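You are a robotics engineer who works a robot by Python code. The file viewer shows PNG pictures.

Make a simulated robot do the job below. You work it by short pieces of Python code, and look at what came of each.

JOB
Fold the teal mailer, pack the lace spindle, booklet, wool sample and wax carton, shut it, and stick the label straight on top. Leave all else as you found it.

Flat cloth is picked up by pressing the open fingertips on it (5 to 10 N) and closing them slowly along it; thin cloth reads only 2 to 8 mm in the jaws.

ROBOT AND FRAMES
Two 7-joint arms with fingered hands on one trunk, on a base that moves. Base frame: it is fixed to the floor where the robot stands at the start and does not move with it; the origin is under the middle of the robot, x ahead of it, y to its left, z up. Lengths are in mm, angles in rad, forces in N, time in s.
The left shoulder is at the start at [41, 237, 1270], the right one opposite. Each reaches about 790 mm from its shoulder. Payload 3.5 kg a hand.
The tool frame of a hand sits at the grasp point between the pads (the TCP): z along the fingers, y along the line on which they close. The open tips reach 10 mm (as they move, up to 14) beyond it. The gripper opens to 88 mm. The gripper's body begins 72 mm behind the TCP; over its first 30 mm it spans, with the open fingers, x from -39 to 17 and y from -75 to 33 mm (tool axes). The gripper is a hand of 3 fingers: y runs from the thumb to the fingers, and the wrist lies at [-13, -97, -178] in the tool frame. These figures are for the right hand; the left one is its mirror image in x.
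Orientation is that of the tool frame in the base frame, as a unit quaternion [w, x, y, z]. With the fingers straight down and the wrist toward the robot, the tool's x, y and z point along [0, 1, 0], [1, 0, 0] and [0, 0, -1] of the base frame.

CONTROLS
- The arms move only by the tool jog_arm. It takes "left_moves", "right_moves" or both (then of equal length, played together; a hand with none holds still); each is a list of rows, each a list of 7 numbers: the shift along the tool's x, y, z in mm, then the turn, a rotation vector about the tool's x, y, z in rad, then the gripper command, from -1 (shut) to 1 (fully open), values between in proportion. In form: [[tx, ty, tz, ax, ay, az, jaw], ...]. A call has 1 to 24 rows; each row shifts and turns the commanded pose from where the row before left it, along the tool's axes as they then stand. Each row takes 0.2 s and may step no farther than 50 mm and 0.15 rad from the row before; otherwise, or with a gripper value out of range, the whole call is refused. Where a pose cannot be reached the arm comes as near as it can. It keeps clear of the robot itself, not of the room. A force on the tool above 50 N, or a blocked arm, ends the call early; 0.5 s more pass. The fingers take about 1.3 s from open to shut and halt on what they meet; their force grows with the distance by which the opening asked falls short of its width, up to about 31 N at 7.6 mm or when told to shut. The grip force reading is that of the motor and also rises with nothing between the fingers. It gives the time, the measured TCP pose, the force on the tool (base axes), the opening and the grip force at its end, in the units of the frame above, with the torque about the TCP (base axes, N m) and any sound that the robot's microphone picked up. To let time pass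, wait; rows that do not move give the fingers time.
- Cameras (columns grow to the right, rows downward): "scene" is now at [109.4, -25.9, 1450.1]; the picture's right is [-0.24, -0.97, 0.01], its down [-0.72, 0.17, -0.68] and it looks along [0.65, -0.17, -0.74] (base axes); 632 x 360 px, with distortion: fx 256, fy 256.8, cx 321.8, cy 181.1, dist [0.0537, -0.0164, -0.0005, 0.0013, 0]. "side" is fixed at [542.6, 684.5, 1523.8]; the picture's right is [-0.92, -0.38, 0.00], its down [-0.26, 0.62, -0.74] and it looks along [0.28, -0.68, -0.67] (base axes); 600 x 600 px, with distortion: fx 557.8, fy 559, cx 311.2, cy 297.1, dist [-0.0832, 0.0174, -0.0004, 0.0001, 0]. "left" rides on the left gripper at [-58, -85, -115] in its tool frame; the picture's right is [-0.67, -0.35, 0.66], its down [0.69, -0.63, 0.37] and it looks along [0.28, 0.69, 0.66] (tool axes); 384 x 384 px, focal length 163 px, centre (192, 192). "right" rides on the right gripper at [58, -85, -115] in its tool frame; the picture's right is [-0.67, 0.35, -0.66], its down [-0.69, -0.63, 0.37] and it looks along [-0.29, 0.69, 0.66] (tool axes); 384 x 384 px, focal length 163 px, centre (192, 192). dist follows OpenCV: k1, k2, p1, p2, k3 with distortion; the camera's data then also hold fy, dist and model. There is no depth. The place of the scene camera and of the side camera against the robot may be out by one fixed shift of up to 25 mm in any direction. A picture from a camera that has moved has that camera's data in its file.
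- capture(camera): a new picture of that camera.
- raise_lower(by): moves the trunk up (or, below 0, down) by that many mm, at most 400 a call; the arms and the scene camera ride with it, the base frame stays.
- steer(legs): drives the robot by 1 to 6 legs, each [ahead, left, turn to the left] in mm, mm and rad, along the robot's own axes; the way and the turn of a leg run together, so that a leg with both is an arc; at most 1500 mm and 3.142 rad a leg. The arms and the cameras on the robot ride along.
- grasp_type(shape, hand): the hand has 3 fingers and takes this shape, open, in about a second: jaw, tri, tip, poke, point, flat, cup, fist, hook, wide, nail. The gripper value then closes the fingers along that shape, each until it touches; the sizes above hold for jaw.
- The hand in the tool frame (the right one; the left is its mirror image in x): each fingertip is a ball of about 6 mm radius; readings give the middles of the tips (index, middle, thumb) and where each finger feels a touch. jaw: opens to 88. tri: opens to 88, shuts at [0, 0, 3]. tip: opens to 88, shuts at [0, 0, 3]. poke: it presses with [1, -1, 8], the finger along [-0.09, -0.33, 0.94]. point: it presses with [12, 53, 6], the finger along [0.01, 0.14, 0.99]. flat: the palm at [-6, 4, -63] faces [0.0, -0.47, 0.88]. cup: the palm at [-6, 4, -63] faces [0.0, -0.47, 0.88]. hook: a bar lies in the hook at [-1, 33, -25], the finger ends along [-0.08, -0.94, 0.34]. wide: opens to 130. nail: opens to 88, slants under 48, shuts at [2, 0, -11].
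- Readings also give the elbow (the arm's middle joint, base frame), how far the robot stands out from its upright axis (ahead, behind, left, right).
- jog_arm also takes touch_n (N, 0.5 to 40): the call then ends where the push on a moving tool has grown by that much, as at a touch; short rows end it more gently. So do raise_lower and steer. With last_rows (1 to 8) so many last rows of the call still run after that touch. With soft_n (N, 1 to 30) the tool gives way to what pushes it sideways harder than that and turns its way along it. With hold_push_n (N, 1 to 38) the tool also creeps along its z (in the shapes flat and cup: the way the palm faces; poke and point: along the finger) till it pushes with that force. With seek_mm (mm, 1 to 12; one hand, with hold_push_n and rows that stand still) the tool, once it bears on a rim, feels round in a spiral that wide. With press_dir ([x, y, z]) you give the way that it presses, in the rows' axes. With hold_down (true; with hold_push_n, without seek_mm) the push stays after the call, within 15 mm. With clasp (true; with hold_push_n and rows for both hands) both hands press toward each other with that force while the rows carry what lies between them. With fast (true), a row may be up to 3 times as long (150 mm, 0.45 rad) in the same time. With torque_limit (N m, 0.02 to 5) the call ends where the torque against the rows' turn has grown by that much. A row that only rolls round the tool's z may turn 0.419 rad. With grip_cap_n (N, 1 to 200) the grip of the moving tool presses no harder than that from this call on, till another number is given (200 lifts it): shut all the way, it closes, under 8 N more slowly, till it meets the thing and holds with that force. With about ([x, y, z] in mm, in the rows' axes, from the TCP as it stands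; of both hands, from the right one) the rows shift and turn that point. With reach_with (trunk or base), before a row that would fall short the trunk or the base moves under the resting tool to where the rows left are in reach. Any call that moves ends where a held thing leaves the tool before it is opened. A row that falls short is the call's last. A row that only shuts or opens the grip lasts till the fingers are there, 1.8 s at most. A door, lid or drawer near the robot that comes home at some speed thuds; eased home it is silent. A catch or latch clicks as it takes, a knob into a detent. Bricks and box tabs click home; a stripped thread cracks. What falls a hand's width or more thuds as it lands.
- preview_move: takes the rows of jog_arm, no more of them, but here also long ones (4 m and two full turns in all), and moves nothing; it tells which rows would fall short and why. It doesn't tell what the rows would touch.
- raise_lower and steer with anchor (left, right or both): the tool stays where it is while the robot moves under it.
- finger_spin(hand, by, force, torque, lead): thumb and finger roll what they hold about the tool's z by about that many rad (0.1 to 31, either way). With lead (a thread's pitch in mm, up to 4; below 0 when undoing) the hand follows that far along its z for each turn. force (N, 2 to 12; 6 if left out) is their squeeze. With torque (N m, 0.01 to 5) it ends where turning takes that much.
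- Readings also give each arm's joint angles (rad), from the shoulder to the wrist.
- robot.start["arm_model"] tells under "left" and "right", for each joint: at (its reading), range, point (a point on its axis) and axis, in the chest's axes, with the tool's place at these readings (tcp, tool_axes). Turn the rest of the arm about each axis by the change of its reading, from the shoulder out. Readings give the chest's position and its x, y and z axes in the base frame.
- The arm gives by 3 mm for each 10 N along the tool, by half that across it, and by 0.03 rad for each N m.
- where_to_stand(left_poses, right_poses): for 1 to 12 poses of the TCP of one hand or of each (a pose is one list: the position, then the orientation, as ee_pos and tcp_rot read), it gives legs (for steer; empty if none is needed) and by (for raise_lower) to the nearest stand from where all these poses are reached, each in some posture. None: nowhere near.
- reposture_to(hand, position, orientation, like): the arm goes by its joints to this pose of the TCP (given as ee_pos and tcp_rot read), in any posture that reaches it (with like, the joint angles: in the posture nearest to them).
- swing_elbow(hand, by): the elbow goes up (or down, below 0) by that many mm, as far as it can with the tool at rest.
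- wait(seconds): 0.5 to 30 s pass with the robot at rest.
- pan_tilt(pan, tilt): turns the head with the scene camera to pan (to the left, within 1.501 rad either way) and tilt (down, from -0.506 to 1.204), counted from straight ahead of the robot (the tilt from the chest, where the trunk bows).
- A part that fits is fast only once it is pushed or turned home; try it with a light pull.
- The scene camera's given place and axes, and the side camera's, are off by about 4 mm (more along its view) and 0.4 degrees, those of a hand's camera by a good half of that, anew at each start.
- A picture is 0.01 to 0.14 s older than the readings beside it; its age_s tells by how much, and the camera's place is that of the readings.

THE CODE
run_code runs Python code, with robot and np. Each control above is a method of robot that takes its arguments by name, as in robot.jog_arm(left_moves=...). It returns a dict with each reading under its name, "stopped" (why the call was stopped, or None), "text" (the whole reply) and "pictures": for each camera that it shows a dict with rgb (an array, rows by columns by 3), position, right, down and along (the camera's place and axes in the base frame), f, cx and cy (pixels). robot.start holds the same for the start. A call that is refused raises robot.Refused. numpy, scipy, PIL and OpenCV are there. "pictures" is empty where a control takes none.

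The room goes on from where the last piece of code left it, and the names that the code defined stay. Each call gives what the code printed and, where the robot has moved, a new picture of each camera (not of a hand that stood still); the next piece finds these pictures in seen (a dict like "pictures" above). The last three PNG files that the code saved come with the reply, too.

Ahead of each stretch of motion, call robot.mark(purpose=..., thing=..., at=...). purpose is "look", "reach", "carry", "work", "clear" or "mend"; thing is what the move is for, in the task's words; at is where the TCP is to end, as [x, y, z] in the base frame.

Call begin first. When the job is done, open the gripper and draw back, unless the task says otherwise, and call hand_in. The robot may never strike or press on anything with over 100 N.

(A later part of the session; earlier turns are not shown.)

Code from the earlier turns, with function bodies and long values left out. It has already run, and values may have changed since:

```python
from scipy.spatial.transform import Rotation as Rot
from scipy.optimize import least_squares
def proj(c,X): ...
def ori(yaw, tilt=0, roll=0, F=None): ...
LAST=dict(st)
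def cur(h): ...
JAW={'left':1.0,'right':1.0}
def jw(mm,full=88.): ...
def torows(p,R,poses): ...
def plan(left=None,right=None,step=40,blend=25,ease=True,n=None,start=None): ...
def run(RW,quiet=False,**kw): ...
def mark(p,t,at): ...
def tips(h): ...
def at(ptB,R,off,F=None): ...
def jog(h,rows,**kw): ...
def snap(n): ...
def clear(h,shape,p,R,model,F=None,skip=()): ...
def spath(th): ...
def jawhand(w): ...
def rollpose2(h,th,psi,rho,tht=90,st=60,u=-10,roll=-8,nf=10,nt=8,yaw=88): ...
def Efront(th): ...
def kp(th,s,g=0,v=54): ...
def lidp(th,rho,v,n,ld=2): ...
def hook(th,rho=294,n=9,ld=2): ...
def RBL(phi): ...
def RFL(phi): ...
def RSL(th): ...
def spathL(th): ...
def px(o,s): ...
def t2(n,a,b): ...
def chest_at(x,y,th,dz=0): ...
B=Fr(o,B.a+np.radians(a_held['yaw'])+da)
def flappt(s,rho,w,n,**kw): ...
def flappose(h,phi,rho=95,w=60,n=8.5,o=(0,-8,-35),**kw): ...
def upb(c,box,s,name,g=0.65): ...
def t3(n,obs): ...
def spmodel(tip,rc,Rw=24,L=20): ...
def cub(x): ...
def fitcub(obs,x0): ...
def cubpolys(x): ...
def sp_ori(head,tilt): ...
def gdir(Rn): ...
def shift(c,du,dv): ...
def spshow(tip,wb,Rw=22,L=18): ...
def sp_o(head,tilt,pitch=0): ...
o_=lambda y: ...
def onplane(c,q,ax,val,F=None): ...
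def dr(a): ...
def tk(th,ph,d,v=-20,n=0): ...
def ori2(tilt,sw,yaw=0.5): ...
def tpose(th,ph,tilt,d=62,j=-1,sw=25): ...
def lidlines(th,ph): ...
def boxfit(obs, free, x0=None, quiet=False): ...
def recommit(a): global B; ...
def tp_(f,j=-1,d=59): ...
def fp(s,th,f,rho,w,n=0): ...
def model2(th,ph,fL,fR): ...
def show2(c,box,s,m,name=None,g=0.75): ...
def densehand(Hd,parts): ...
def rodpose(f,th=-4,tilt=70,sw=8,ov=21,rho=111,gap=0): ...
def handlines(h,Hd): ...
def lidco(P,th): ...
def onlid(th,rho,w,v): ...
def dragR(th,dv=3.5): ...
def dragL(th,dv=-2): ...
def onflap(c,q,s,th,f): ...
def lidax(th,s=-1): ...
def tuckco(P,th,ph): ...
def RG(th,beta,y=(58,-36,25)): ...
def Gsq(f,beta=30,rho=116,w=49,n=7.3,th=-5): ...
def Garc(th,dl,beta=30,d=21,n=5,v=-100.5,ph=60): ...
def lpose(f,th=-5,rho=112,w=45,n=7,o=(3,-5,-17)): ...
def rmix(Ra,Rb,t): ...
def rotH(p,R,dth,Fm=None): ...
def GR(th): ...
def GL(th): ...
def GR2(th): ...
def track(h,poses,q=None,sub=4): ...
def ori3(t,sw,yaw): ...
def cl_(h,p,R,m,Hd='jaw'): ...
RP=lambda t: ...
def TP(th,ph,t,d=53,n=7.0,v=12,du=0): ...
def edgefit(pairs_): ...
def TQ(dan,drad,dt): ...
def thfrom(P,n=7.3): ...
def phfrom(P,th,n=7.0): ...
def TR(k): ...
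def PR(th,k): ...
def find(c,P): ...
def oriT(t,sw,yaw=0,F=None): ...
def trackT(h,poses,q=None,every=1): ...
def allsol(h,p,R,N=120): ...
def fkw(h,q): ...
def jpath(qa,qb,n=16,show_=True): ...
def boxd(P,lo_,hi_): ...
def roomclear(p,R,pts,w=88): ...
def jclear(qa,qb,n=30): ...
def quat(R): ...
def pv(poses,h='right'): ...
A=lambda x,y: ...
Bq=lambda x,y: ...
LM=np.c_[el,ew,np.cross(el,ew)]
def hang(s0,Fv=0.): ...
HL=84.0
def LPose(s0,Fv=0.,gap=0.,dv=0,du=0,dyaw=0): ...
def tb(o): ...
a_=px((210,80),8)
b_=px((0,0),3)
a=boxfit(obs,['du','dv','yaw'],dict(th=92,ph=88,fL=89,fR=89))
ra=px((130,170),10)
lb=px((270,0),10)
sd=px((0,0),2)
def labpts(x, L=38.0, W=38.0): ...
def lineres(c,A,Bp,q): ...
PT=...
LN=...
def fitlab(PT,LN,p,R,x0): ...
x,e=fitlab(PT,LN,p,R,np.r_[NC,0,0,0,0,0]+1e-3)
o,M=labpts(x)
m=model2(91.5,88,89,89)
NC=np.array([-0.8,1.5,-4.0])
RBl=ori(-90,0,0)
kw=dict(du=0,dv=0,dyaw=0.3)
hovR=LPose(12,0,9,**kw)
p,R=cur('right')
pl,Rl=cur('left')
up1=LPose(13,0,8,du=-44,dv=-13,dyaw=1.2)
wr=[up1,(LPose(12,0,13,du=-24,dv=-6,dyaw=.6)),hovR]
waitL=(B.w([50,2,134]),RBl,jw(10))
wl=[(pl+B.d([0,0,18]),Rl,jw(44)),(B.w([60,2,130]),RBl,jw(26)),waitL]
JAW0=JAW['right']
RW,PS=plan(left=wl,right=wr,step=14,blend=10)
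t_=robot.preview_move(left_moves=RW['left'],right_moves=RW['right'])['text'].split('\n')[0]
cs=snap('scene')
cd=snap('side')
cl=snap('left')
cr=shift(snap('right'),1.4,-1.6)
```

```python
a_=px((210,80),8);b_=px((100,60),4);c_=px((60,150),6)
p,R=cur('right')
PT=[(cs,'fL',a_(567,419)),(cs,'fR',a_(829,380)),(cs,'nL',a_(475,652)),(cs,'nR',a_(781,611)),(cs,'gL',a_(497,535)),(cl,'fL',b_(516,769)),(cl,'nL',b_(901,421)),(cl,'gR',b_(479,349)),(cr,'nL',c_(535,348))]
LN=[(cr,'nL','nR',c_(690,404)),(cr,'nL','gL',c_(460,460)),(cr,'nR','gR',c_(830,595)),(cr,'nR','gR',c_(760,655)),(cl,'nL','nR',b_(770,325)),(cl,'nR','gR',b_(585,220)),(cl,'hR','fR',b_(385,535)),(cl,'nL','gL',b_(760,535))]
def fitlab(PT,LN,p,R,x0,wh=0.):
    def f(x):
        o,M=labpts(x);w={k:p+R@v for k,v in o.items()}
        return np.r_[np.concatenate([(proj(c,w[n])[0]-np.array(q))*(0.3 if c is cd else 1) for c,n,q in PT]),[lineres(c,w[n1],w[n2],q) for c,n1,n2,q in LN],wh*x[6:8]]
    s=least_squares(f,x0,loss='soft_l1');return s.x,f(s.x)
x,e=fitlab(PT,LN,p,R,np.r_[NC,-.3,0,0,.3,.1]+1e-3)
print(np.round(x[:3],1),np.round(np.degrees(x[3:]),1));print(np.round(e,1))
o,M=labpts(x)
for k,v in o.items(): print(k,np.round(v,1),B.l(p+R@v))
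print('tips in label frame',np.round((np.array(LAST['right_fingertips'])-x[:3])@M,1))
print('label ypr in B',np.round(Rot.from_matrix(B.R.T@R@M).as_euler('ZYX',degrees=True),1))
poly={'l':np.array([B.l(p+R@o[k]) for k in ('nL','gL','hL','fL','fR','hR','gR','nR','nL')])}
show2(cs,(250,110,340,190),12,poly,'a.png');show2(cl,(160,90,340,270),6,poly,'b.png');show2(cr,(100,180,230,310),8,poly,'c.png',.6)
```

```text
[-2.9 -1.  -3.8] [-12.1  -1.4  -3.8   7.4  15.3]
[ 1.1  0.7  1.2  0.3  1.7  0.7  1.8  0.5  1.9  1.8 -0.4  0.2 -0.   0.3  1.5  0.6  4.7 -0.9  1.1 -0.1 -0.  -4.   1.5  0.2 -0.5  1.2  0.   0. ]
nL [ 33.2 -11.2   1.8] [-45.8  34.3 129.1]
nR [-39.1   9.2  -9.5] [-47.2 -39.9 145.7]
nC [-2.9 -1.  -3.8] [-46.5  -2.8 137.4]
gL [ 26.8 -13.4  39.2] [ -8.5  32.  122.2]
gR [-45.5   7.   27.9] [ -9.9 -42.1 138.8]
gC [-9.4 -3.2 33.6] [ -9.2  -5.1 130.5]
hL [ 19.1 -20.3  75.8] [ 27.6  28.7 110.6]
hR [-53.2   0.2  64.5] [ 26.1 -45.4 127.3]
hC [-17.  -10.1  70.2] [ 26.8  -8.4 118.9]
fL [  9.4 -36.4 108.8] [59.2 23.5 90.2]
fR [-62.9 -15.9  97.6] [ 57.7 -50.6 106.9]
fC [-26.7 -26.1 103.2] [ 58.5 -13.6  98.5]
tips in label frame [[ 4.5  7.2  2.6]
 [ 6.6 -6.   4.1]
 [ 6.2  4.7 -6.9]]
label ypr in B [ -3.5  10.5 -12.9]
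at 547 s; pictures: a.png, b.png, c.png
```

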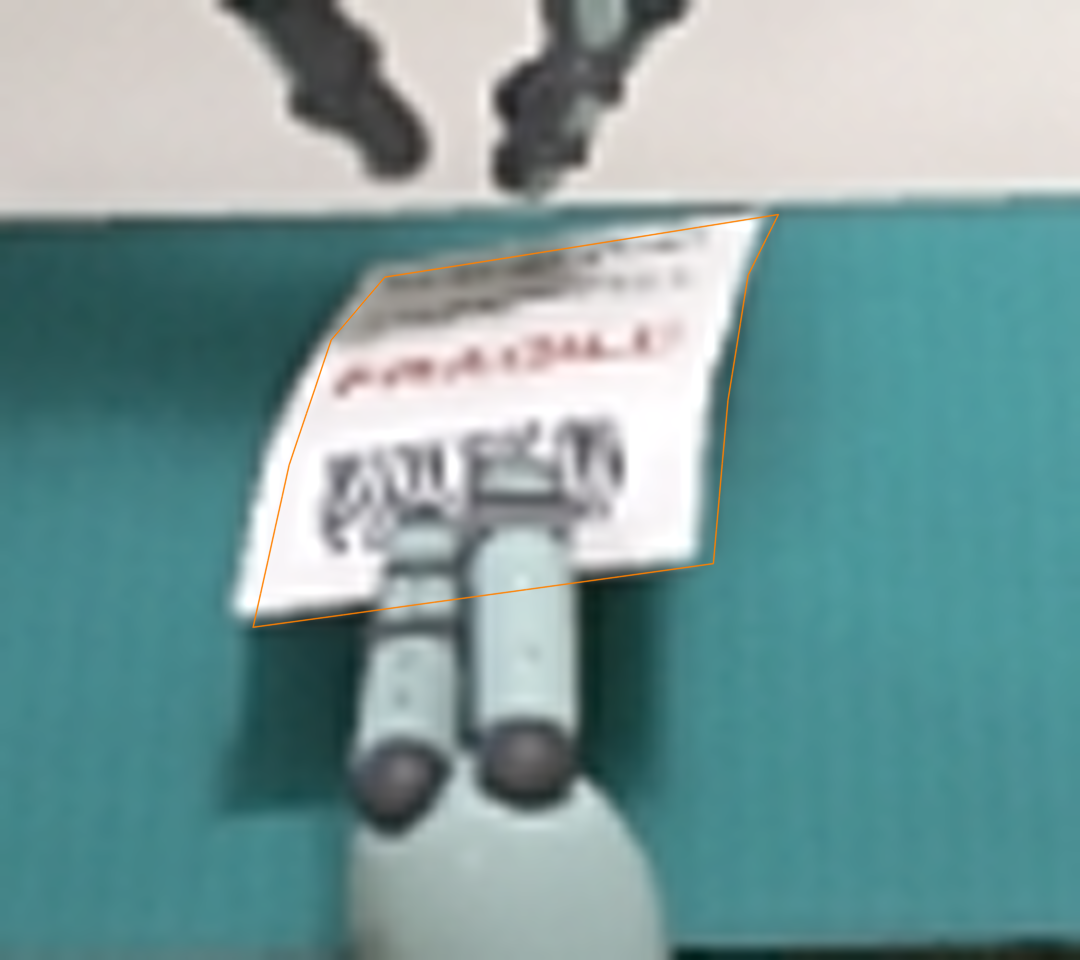

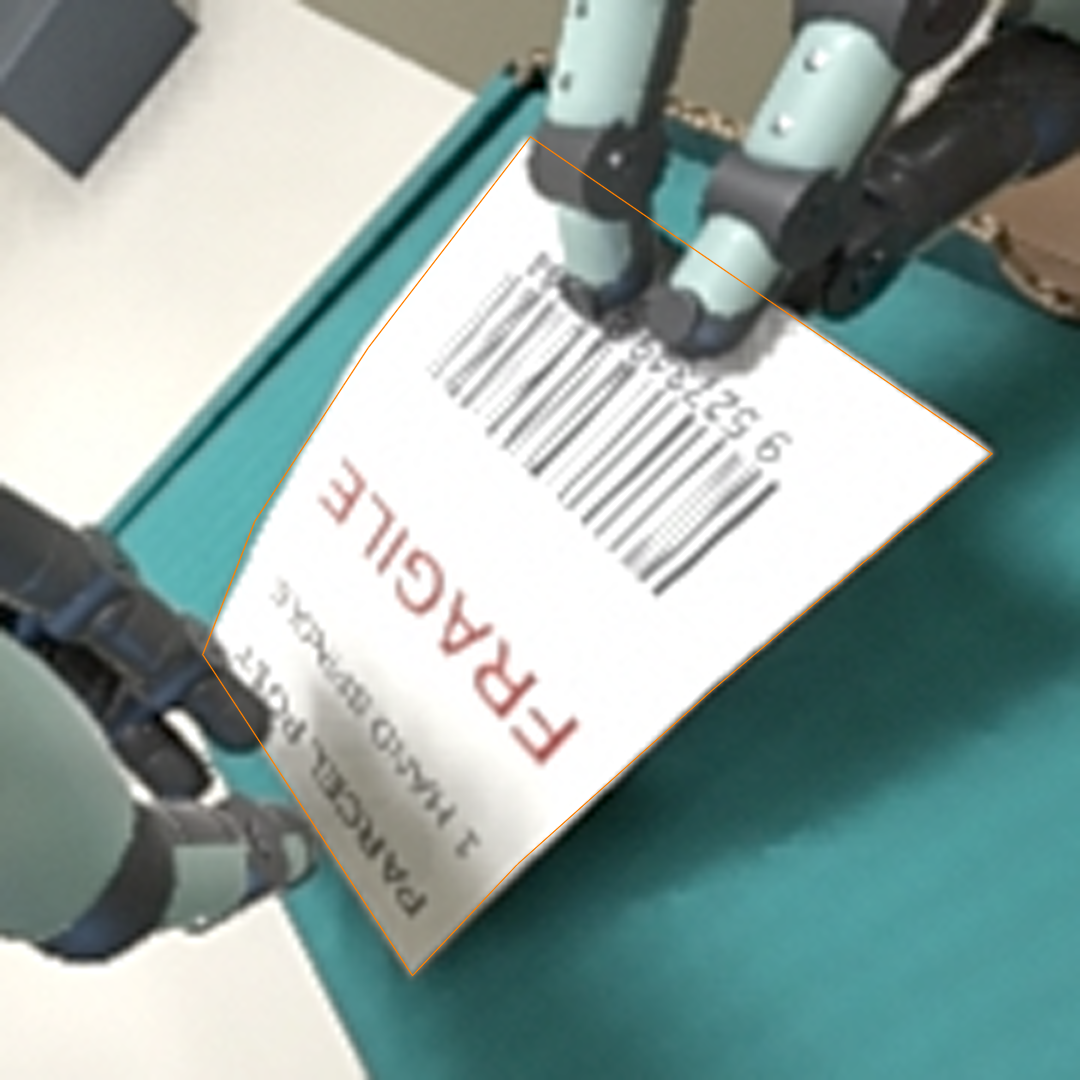

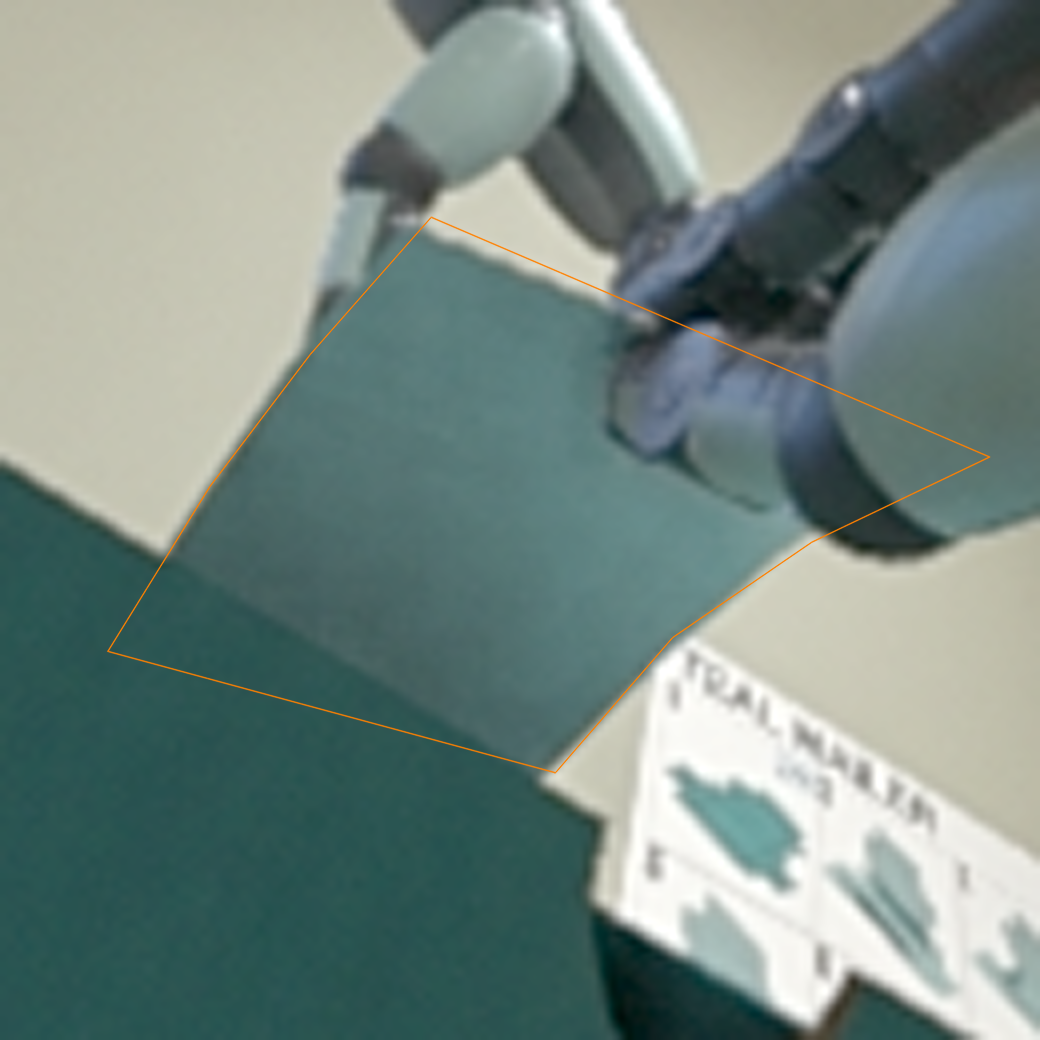

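```python
a2=px((250,110),12);b2=px((160,90),6);c2=px((100,180),8)
PT=[(cs,'fL',a2(368,268)),(cs,'fR',a2(765,208)),(cs,'nL',a2(230,617)),(cs,'nR',a2(697,557)),(cl,'fL',b2(413,975)),(cl,'nL',b2(992,453)),(cl,'gR',b2(360,350)),(cr,'nL',c2(395,222))]
LN=[(cs,'nL','gL',a2(258,470)),(cs,'nR','gR',a2(707,420)),(cr,'nL','nR',c2(610,308)),(cr,'nL','gL',c2(318,325)),(cr,'gL','hL',c2(230,455)),(cr,'nR','gR',c2(800,548)),(cr,'gR','hR',c2(715,615)),(cr,'hR','fR',c2(545,775)),(cl,'nL','nR',b2(795,320)),(cl,'nL','nR',b2(660,235)),(cl,'nR','gR',b2(527,140)),(cl,'hR','fR',b2(215,628)),(cl,'gR','hR',b2(270,490)),(cl,'nL','gL',b2(800,618))]
def fitlab2(PT,LN,p,R,x0,wo=0.25,extra=None):
    cams=[];[cams.append(c) for c,*_ in PT+LN if not any(c is k for k in cams)]
    ix=lambda c:[i for i,k in enumerate(cams) if k is c][0]
    def f(x):
        o,M=labpts(x);w={k:p+R@v for k,v in o.items()};off=x[8:].reshape(-1,3)
        r_=[np.concatenate([(proj(c,w[n]+off[ix(c)])[0]-np.array(q)) for c,n,q in PT]),[lineres(c,w[n1]+off[ix(c)],w[n2]+off[ix(c)],q) for c,n1,n2,q in LN],wo*x[8:]]
        if extra: r_.append(extra(x,o,M))
        return np.concatenate(r_)
    s=least_squares(f,np.r_[x0,np.zeros(3*len(cams))+1e-3],loss='soft_l1');return s.x,f(s.x)
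tc=np.array([0.8,-4.5,2.0])
x,e=fitlab2(PT,LN,p,R,np.r_[NC,-.3,0,0,.3,.1]+1e-3,extra=lambda x,o,M:[1.0*((tc-x[:3])@M)[2]])
print(np.round(x[:3],1),np.round(np.degrees(x[3:8]),1),np.round(x[8:].reshape(-1,3)@B.R,1));print(np.round(e,1))
o,M=labpts(x)
for k,v in o.items(): print(k,np.round(v,1),B.l(p+R@v))
print('tips in label frame',np.round((np.array(LAST['right_fingertips'])-x[:3])@M,1),LAST['right_fingertips'])
print('label ypr in B',np.round(Rot.from_matrix(B.R.T@R@M).as_euler('ZYX',degrees=True),1))
print(LAST["right joints allow a turn about the tool's z of"])
```

```text
[-1.7 -3.1 -3.3] [-12.1  -2.1  -3.7  10.   13.3] [[ 1.1  1.6  2.9]
 [ 0.3 -1.1  2.5]
 [-0.6  0.4 -0.6]]
[ 0.1  0.3 -0.2  0.1  0.3  0.  -0.3 -0.2 -0.2  0.4 -0.3  0.5  0.6 -0.3  1.2  0.3 -0.6  0.1 -0.4 -0.1 -1.3 -0.1 -0.6  0.5  0.2 -0.9 -0.1 -0.3  0.7
 -0.3  0.3  0.4  0.7  0.  -0.3  0.6 -0.1  0.1 -0.1 -0.3]
nL [ 34.5 -13.3   2.3] [-45.7  35.7 127.1]
nR [-37.8   7.1  -8.9] [-47.1 -38.4 143.7]
nC [-1.7 -3.1 -3.3] [-46.4  -1.4 135.4]
gL [ 28.2 -15.   39.8] [ -8.3  33.5 120.6]
gR [-44.2   5.4  28.5] [ -9.7 -40.6 137.2]
gC [-8.  -4.8 34.1] [ -9.   -3.5 128.9]
hL [ 20.3 -23.   76.1] [ 27.4  30.  108. ]
hR [-52.1  -2.6  64.8] [ 25.9 -44.1 124.5]
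hC [-15.9 -12.8  70.4] [ 26.7  -7.1 116.3]
fL [ 10.6 -39.  109.2] [59.1 24.8 87.6]
fR [-61.7 -18.6  97.9] [ 57.6 -49.3 104.2]
fC [-25.6 -28.8 103.5] [ 58.3 -12.2  95.9]
tips in label frame [[ 4.1  5.3  4.2]
 [ 6.3 -7.8  5.7]
 [ 5.7  2.8 -5.4]] [[3.8, -0.7, 1.9], [-8.7, 4.2, 2.2], [-1.3, -9.3, 2.3]]
label ypr in B [ -3.3   9.8 -12.8]
[0.349, -0.873]
at 547 s; pictures: none, as the robot has not moved
```

```python
LM0=LM.copy();LM=M.copy();NC=x[:3].copy()
hovR=LPose(11,0,9)
land=[LPose(s0,Fv,g_) for s0,Fv,g_ in [(12,0,1.3),(18,.95,1.3),(22,1.7,1.3)]]
print(B.l(p),B.l(hovR[0]),[B.l(l[0]) for l in land])
print(pv([hovR]+land+[(land[-1][0]+B.d([-40,0,8]),land[-1][1],-1.)]))
m=model2(91.5,88,89,89)
for l in land: print(clear('right',jawhand(10),l[0],l[1],m))
RW,PS=plan(right=[hovR],step=12);print(len(RW['right']))
t_=robot.preview_move(right_moves=RW['right'])['text'].split('\n')[0];print(t_);assert t_.startswith('every')
mark('carry','label',hovR[0])
r=run(RW)
cs=snap('scene');cd=snap('side');cl=snap('left');cr=shift(snap('right'),1.4,-1.6)
upb(cs,(250,110,340,190),12,'a.png',0.8);upb(cl,(160,90,340,270),6,'b.png',0.8);upb(cr,(100,180,230,310),8,'c.png',0.6)
```

```text
[-42.9   0.5 138.2] [-43.6   1.3 141.2] [array([-42.9,   1.3, 135.1]), array([-49. ,   1.3, 121.5]), array([-50.7,   1.3, 105.5])]
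every row is in reach
{'palm': '36 front', 'wrist': '39 front', 'cam': '73 front', 'index': '57 lid', 'middle': '53 lid', 'thumb': '23 front'}
{'palm': '42 front', 'wrist': '49 front', 'cam': '84 front', 'index': '43 lid', 'middle': '39 lid', 'thumb': '15 front'}
{'palm': '37 front', 'wrist': '52 front', 'cam': '89 front', 'index': '27 lid', 'middle': '22 lid', 'thumb': '3 front'}
6
every row is in reach
t 548.2 stopped None
  ( left F [ 0.6 -0.  -0.7] hold None elb h 251 )
  right B [-44.3   2.3 141.6] F [ 0.3 -0.7 -0.6] w 0.3 gf 8.3 elb [-374.2 -258.2   61.2] q [ 17.  -1. -57.  91.  46.  76. -85.]
     right_touch [[3.5, -4.0, 2.1], [-9.7, -0.8, 2.1], [0.4, -4.0, 2.1]]
at 548 s; pictures: scene, right, side, a.png, b.png, c.png
```

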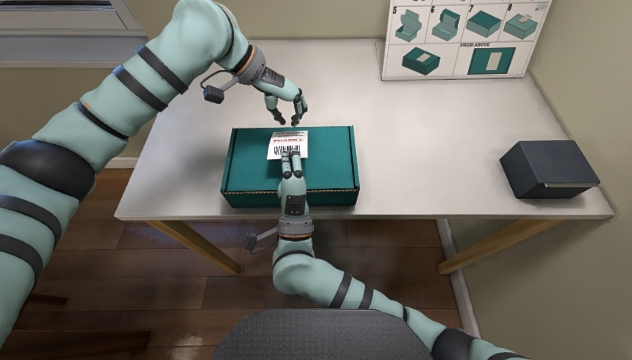

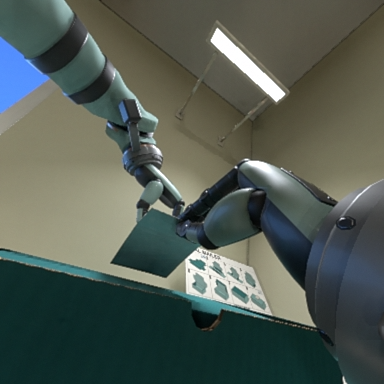

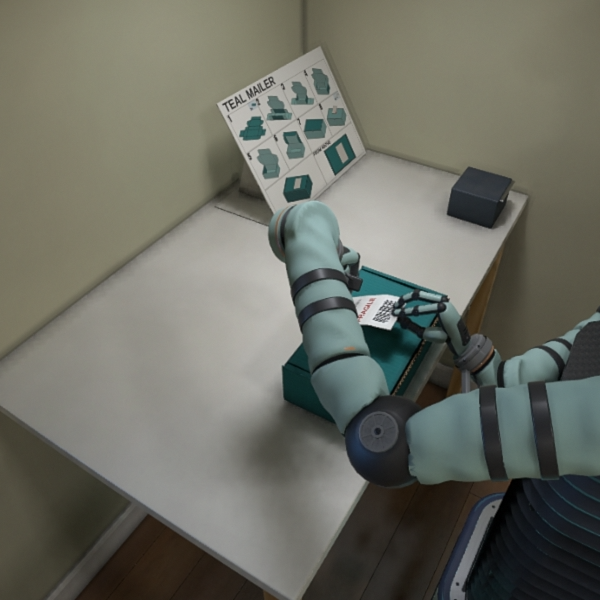

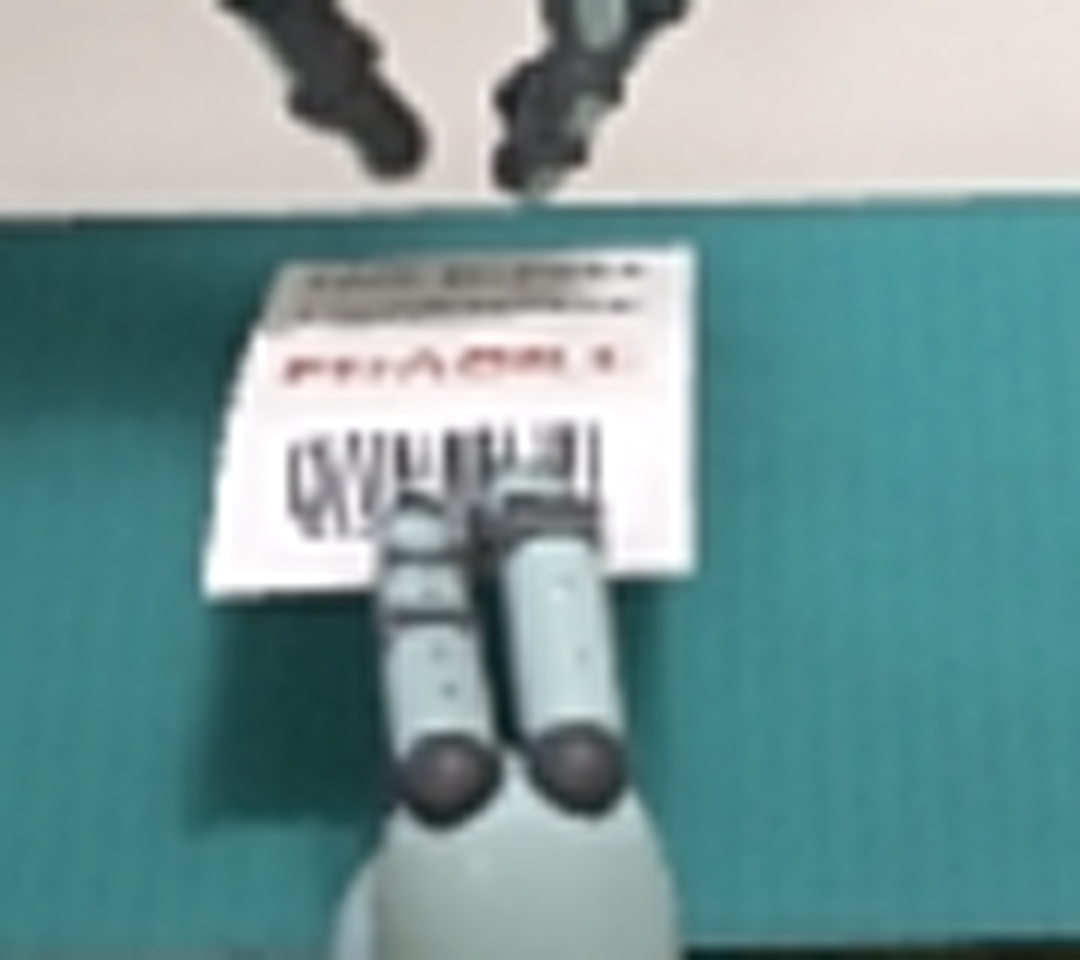

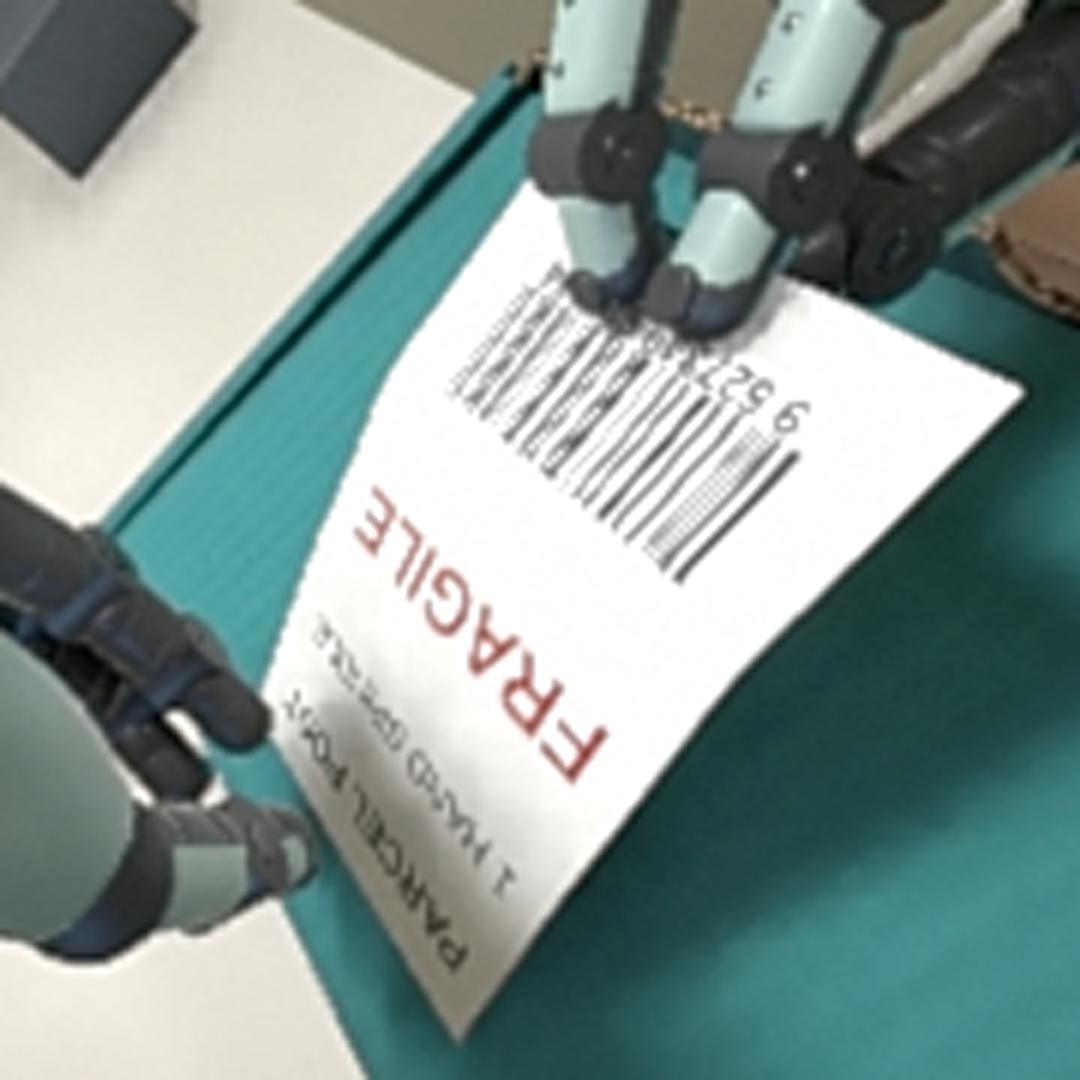

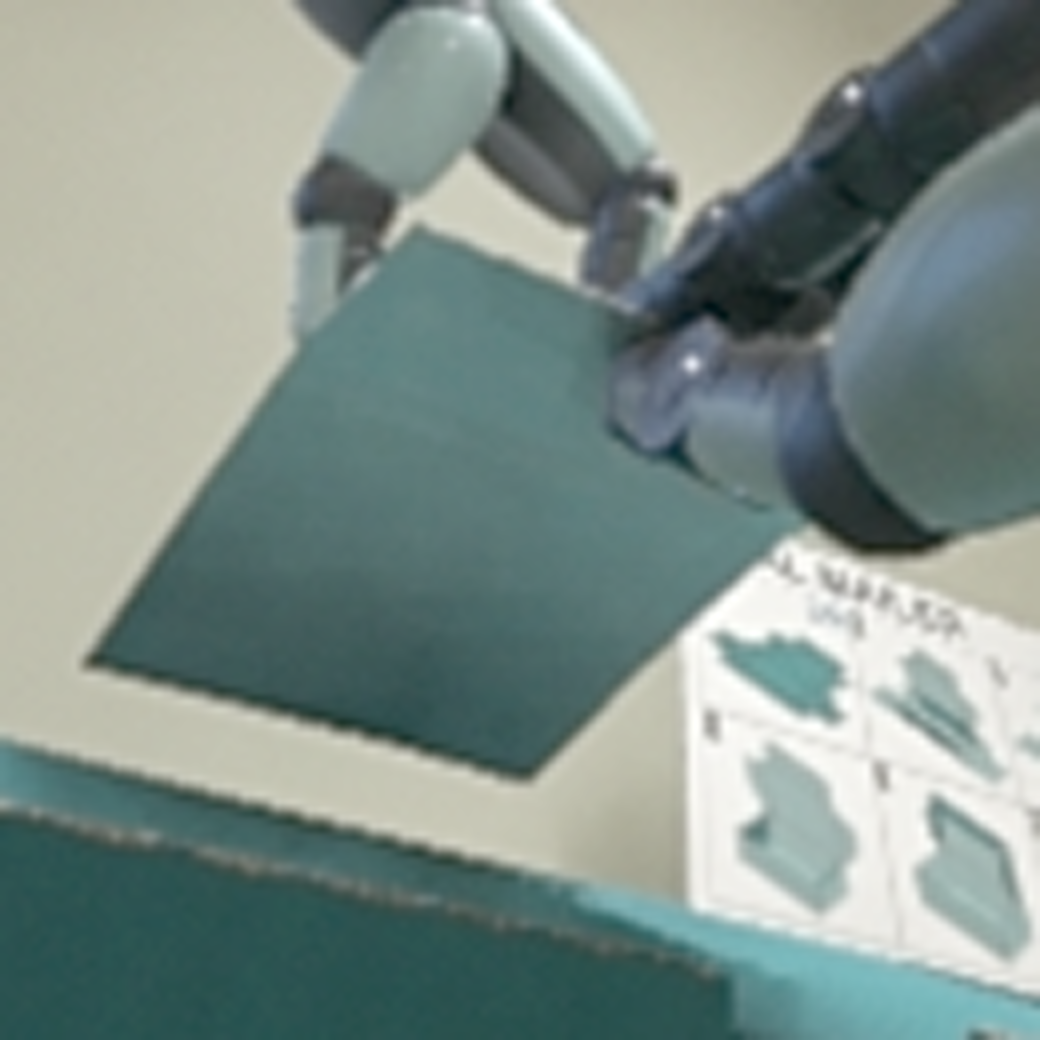

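```python
p,R=cur('right')
PT=[(cs,'fL',a2(280,262)),(cs,'fR',a2(695,243)),(cs,'nL',a2(201,602)),(cs,'nR',a2(694,572)),(cl,'fL',b2(460,1043)),(cl,'nL',b2(1030,387)),(cl,'gR',b2(380,385)),(cl,'gL',b2(735,682)),(cr,'nL',c2(417,222)),(cr,'fL',c2(80,665)),(cr,'fR',c2(530,782))]
LN=[(cs,'nL','gL',a2(220,450)),(cr,'nL','nR',c2(610,308)),(cr,'nL','gL',c2(330,318)),(cr,'gL','hL',c2(230,455)),(cr,'nR','gR',c2(805,535)),(cr,'gR','hR',c2(715,598)),(cl,'nL','nR',b2(795,278)),(cl,'nR','gR',b2(530,178)),(cl,'hR','fR',b2(265,680)),(cl,'gR','hR',b2(320,535))]
tc=np.array([0.4,-4.0,2.1])
x,e=fitlab2(PT,LN,p,R,np.r_[NC,0,0,0,.3,.1]+1e-3,extra=lambda x,o,M:[1.0*((tc-x[:3])@M)[2]])
print(np.round(x[:3],1),np.round(np.degrees(x[3:8]),1),np.round(x[8:].reshape(-1,3)@B.R,1));print(np.round(e,1))
o,M=labpts(x)
for k,v in o.items(): print(k,np.round(v,1),B.l(p+R@v))
print('tips in label frame',np.round((np.array(LAST['right_fingertips'])-x[:3])@M,1),LAST['right_fingertips'])
print('label ypr in B',np.round(Rot.from_matrix(B.R.T@R@M).as_euler('ZYX',degrees=True),1))
print('hand error',B.l(p)-B.l(hovR[0]),np.degrees(Rot.from_matrix(R@hovR[1].T).as_rotvec()@B.R))
```

```text
[-2.7 -2.5 -2.4] [-1.  -1.   1.6 17.3  3.4] [[-0.   1.5  1.7]
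 [-1.  -0.9  2.4]
 [ 1.8 -0.5  0.4]]
[-0.1  0.4 -0.4  0.2  0.5 -0.4 -0.1 -0.1 -0.4  0.6 -0.1  0.6  1.2 -1.7  0.3 -0.7  0.5  0.4 -0.2  0.2 -0.1  0.1 -0.2  0.2 -0.  -0.7 -0.7  0.5  0.4
 -0.1 -0.1 -0.1  0.   0.4  0.4 -0.3 -0.2  0.6  0.4 -0.2  0.1 -0.3]
nL [ 33.5 -13.3   2.2] [-47.7  38.1 138.1]
nR [-38.8   8.3  -6.9] [-45.5 -37.9 139.2]
nC [-2.7 -2.5 -2.4] [-46.6   0.1 138.7]
gL [ 28.3 -14.7  39.8] [-10.3  39.1 131.6]
gR [-44.    6.9  30.7] [ -8.1 -36.9 132.6]
gC [-7.8 -3.9 35.3] [ -9.2   1.1 132.1]
hL [ 20.3 -26.8  74.9] [ 23.5  39.8 114.3]
hR [-52.   -5.2  65.8] [ 25.7 -36.2 115.3]
hC [-15.9 -16.   70.4] [ 24.6   1.8 114.8]
fL [ 11.8 -41.  109.1] [56.2 40.5 94.9]
fR [-60.5 -19.4 100. ] [ 58.4 -35.5  96. ]
fC [-24.4 -30.2 104.6] [57.3  2.5 95.4]
tips in label frame [[ 3.3  6.2  3.8]
 [ 6.3 -6.8  4.7]
 [ 4.2  3.3 -4.2]] [[3.8, -0.7, 1.9], [-8.7, 3.7, 3.4], [-1.3, -7.6, 1.9]]
label ypr in B [ 1.5  9.9 -0.8]
hand error [-0.6  1.1  0.4] [-0.  -0.1 -0.1]
at 548 s; pictures: none, as the robot has not moved
```

```python
LM=M.copy();NC=x[:3].copy();UF=55.5
def LP(s,gap=0.,dv=0,du=0,dyaw=0):
    s_=np.radians(s);ex=38*np.cos(s_).sum();dr_=38*np.sin(s_).sum();Rz=Rot.from_euler('z',dyaw,degrees=True).as_matrix()
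    R=B.R@Rz@Rot.from_euler('y',s[0],degrees=True).as_matrix()@LM.T
    return at(np.array([UF+du,dv,HL+gap])+Rz@[-ex,0,dr_],R,NC),R,-1.
seq=[((10.5,28,31.5),8),((11,28.5,32),3),((11.5,29,32.5),0)]+[(hang(s0,Fv)[2],0) for s0,Fv in((15,.45),(18.5,.95),(22,1.5),(25,1.95))]+[((27,1,-2.4),0),((28,-2.4,-2.4),0)]
PS={'right':[LP(s,g_,dv=-1.2) for s,g_ in seq]}
for (p_,R_,j),(s,g_) in zip(PS['right'],seq): print(np.round(s),B.l(p_),clear('right',jawhand(2),p_,R_,m)['thumb'],'thumb ball h',B.l(p_+R_@[-1.3,-8.5,2])[2].round(1))
RW={'right':torows(*cur('right'),PS['right'])}
t_=robot.preview_move(right_moves=RW['right'])['text'].split('\n')[0];print(t_);assert t_.startswith('every')
mark('carry','label',PS['right'][-1][0])
r=run(RW,touch_n=4)
cs=snap('scene');cd=snap('side');cl=snap('left');cr=shift(snap('right'),1.4,-1.6)
upb(cs,(210,80,390,230),8,'a.png',0.8);upb(cl,(160,110,360,310),6,'b.png',0.8);upb(cr,(100,170,240,310),8,'c.png',0.6)
```

```text
[10. 28. 32.] [-45.4   0.9 139.5] 28 front thumb ball h 130.9
[11. 28. 32.] [-44.9   0.9 135.4] 24 front thumb ball h 126.7
[12. 29. 32.] [-44.5   0.9 133.3] 23 front thumb ball h 124.6
[15. 25. 25.] [-47.5   0.9 128.5] 22 front thumb ball h 119.8
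[18. 19. 15.] [-50.2   0.9 121.1] 18 front thumb ball h 112.4
[22. 12.  3.] [-51.8   0.9 110.6] 10 front thumb ball h 101.9
[25.  7. -7.] [-51.3   0.9 102.1] 3 front thumb ball h 93.5
[27.  1. -2.] [-51.1   0.9 102.4] 5 front thumb ball h 93.8
[28. -2. -2.] [-50.8   0.9 100.7] 4 front thumb ball h 92.2
every row is in reach
t 551.0 stopped None
  ( left F [-0.3  0.2 -0.1] hold None elb h 248 )
  right B [-48.9   1.  100.5] F [-0.9  0.3 -0.2] w 0.0 gf 7.6 elb [-390.6 -257.6   58.8] q [  14.   -2.  -58.   96.   66.   76. -100.]
     right_touch [[2.9, -4.5, 2.6], [-9.9, -0.5, 2.3], [0.7, -4.0, 2.6]]
at 551 s; pictures: scene, right, side, a.png, b.png, c.png
```

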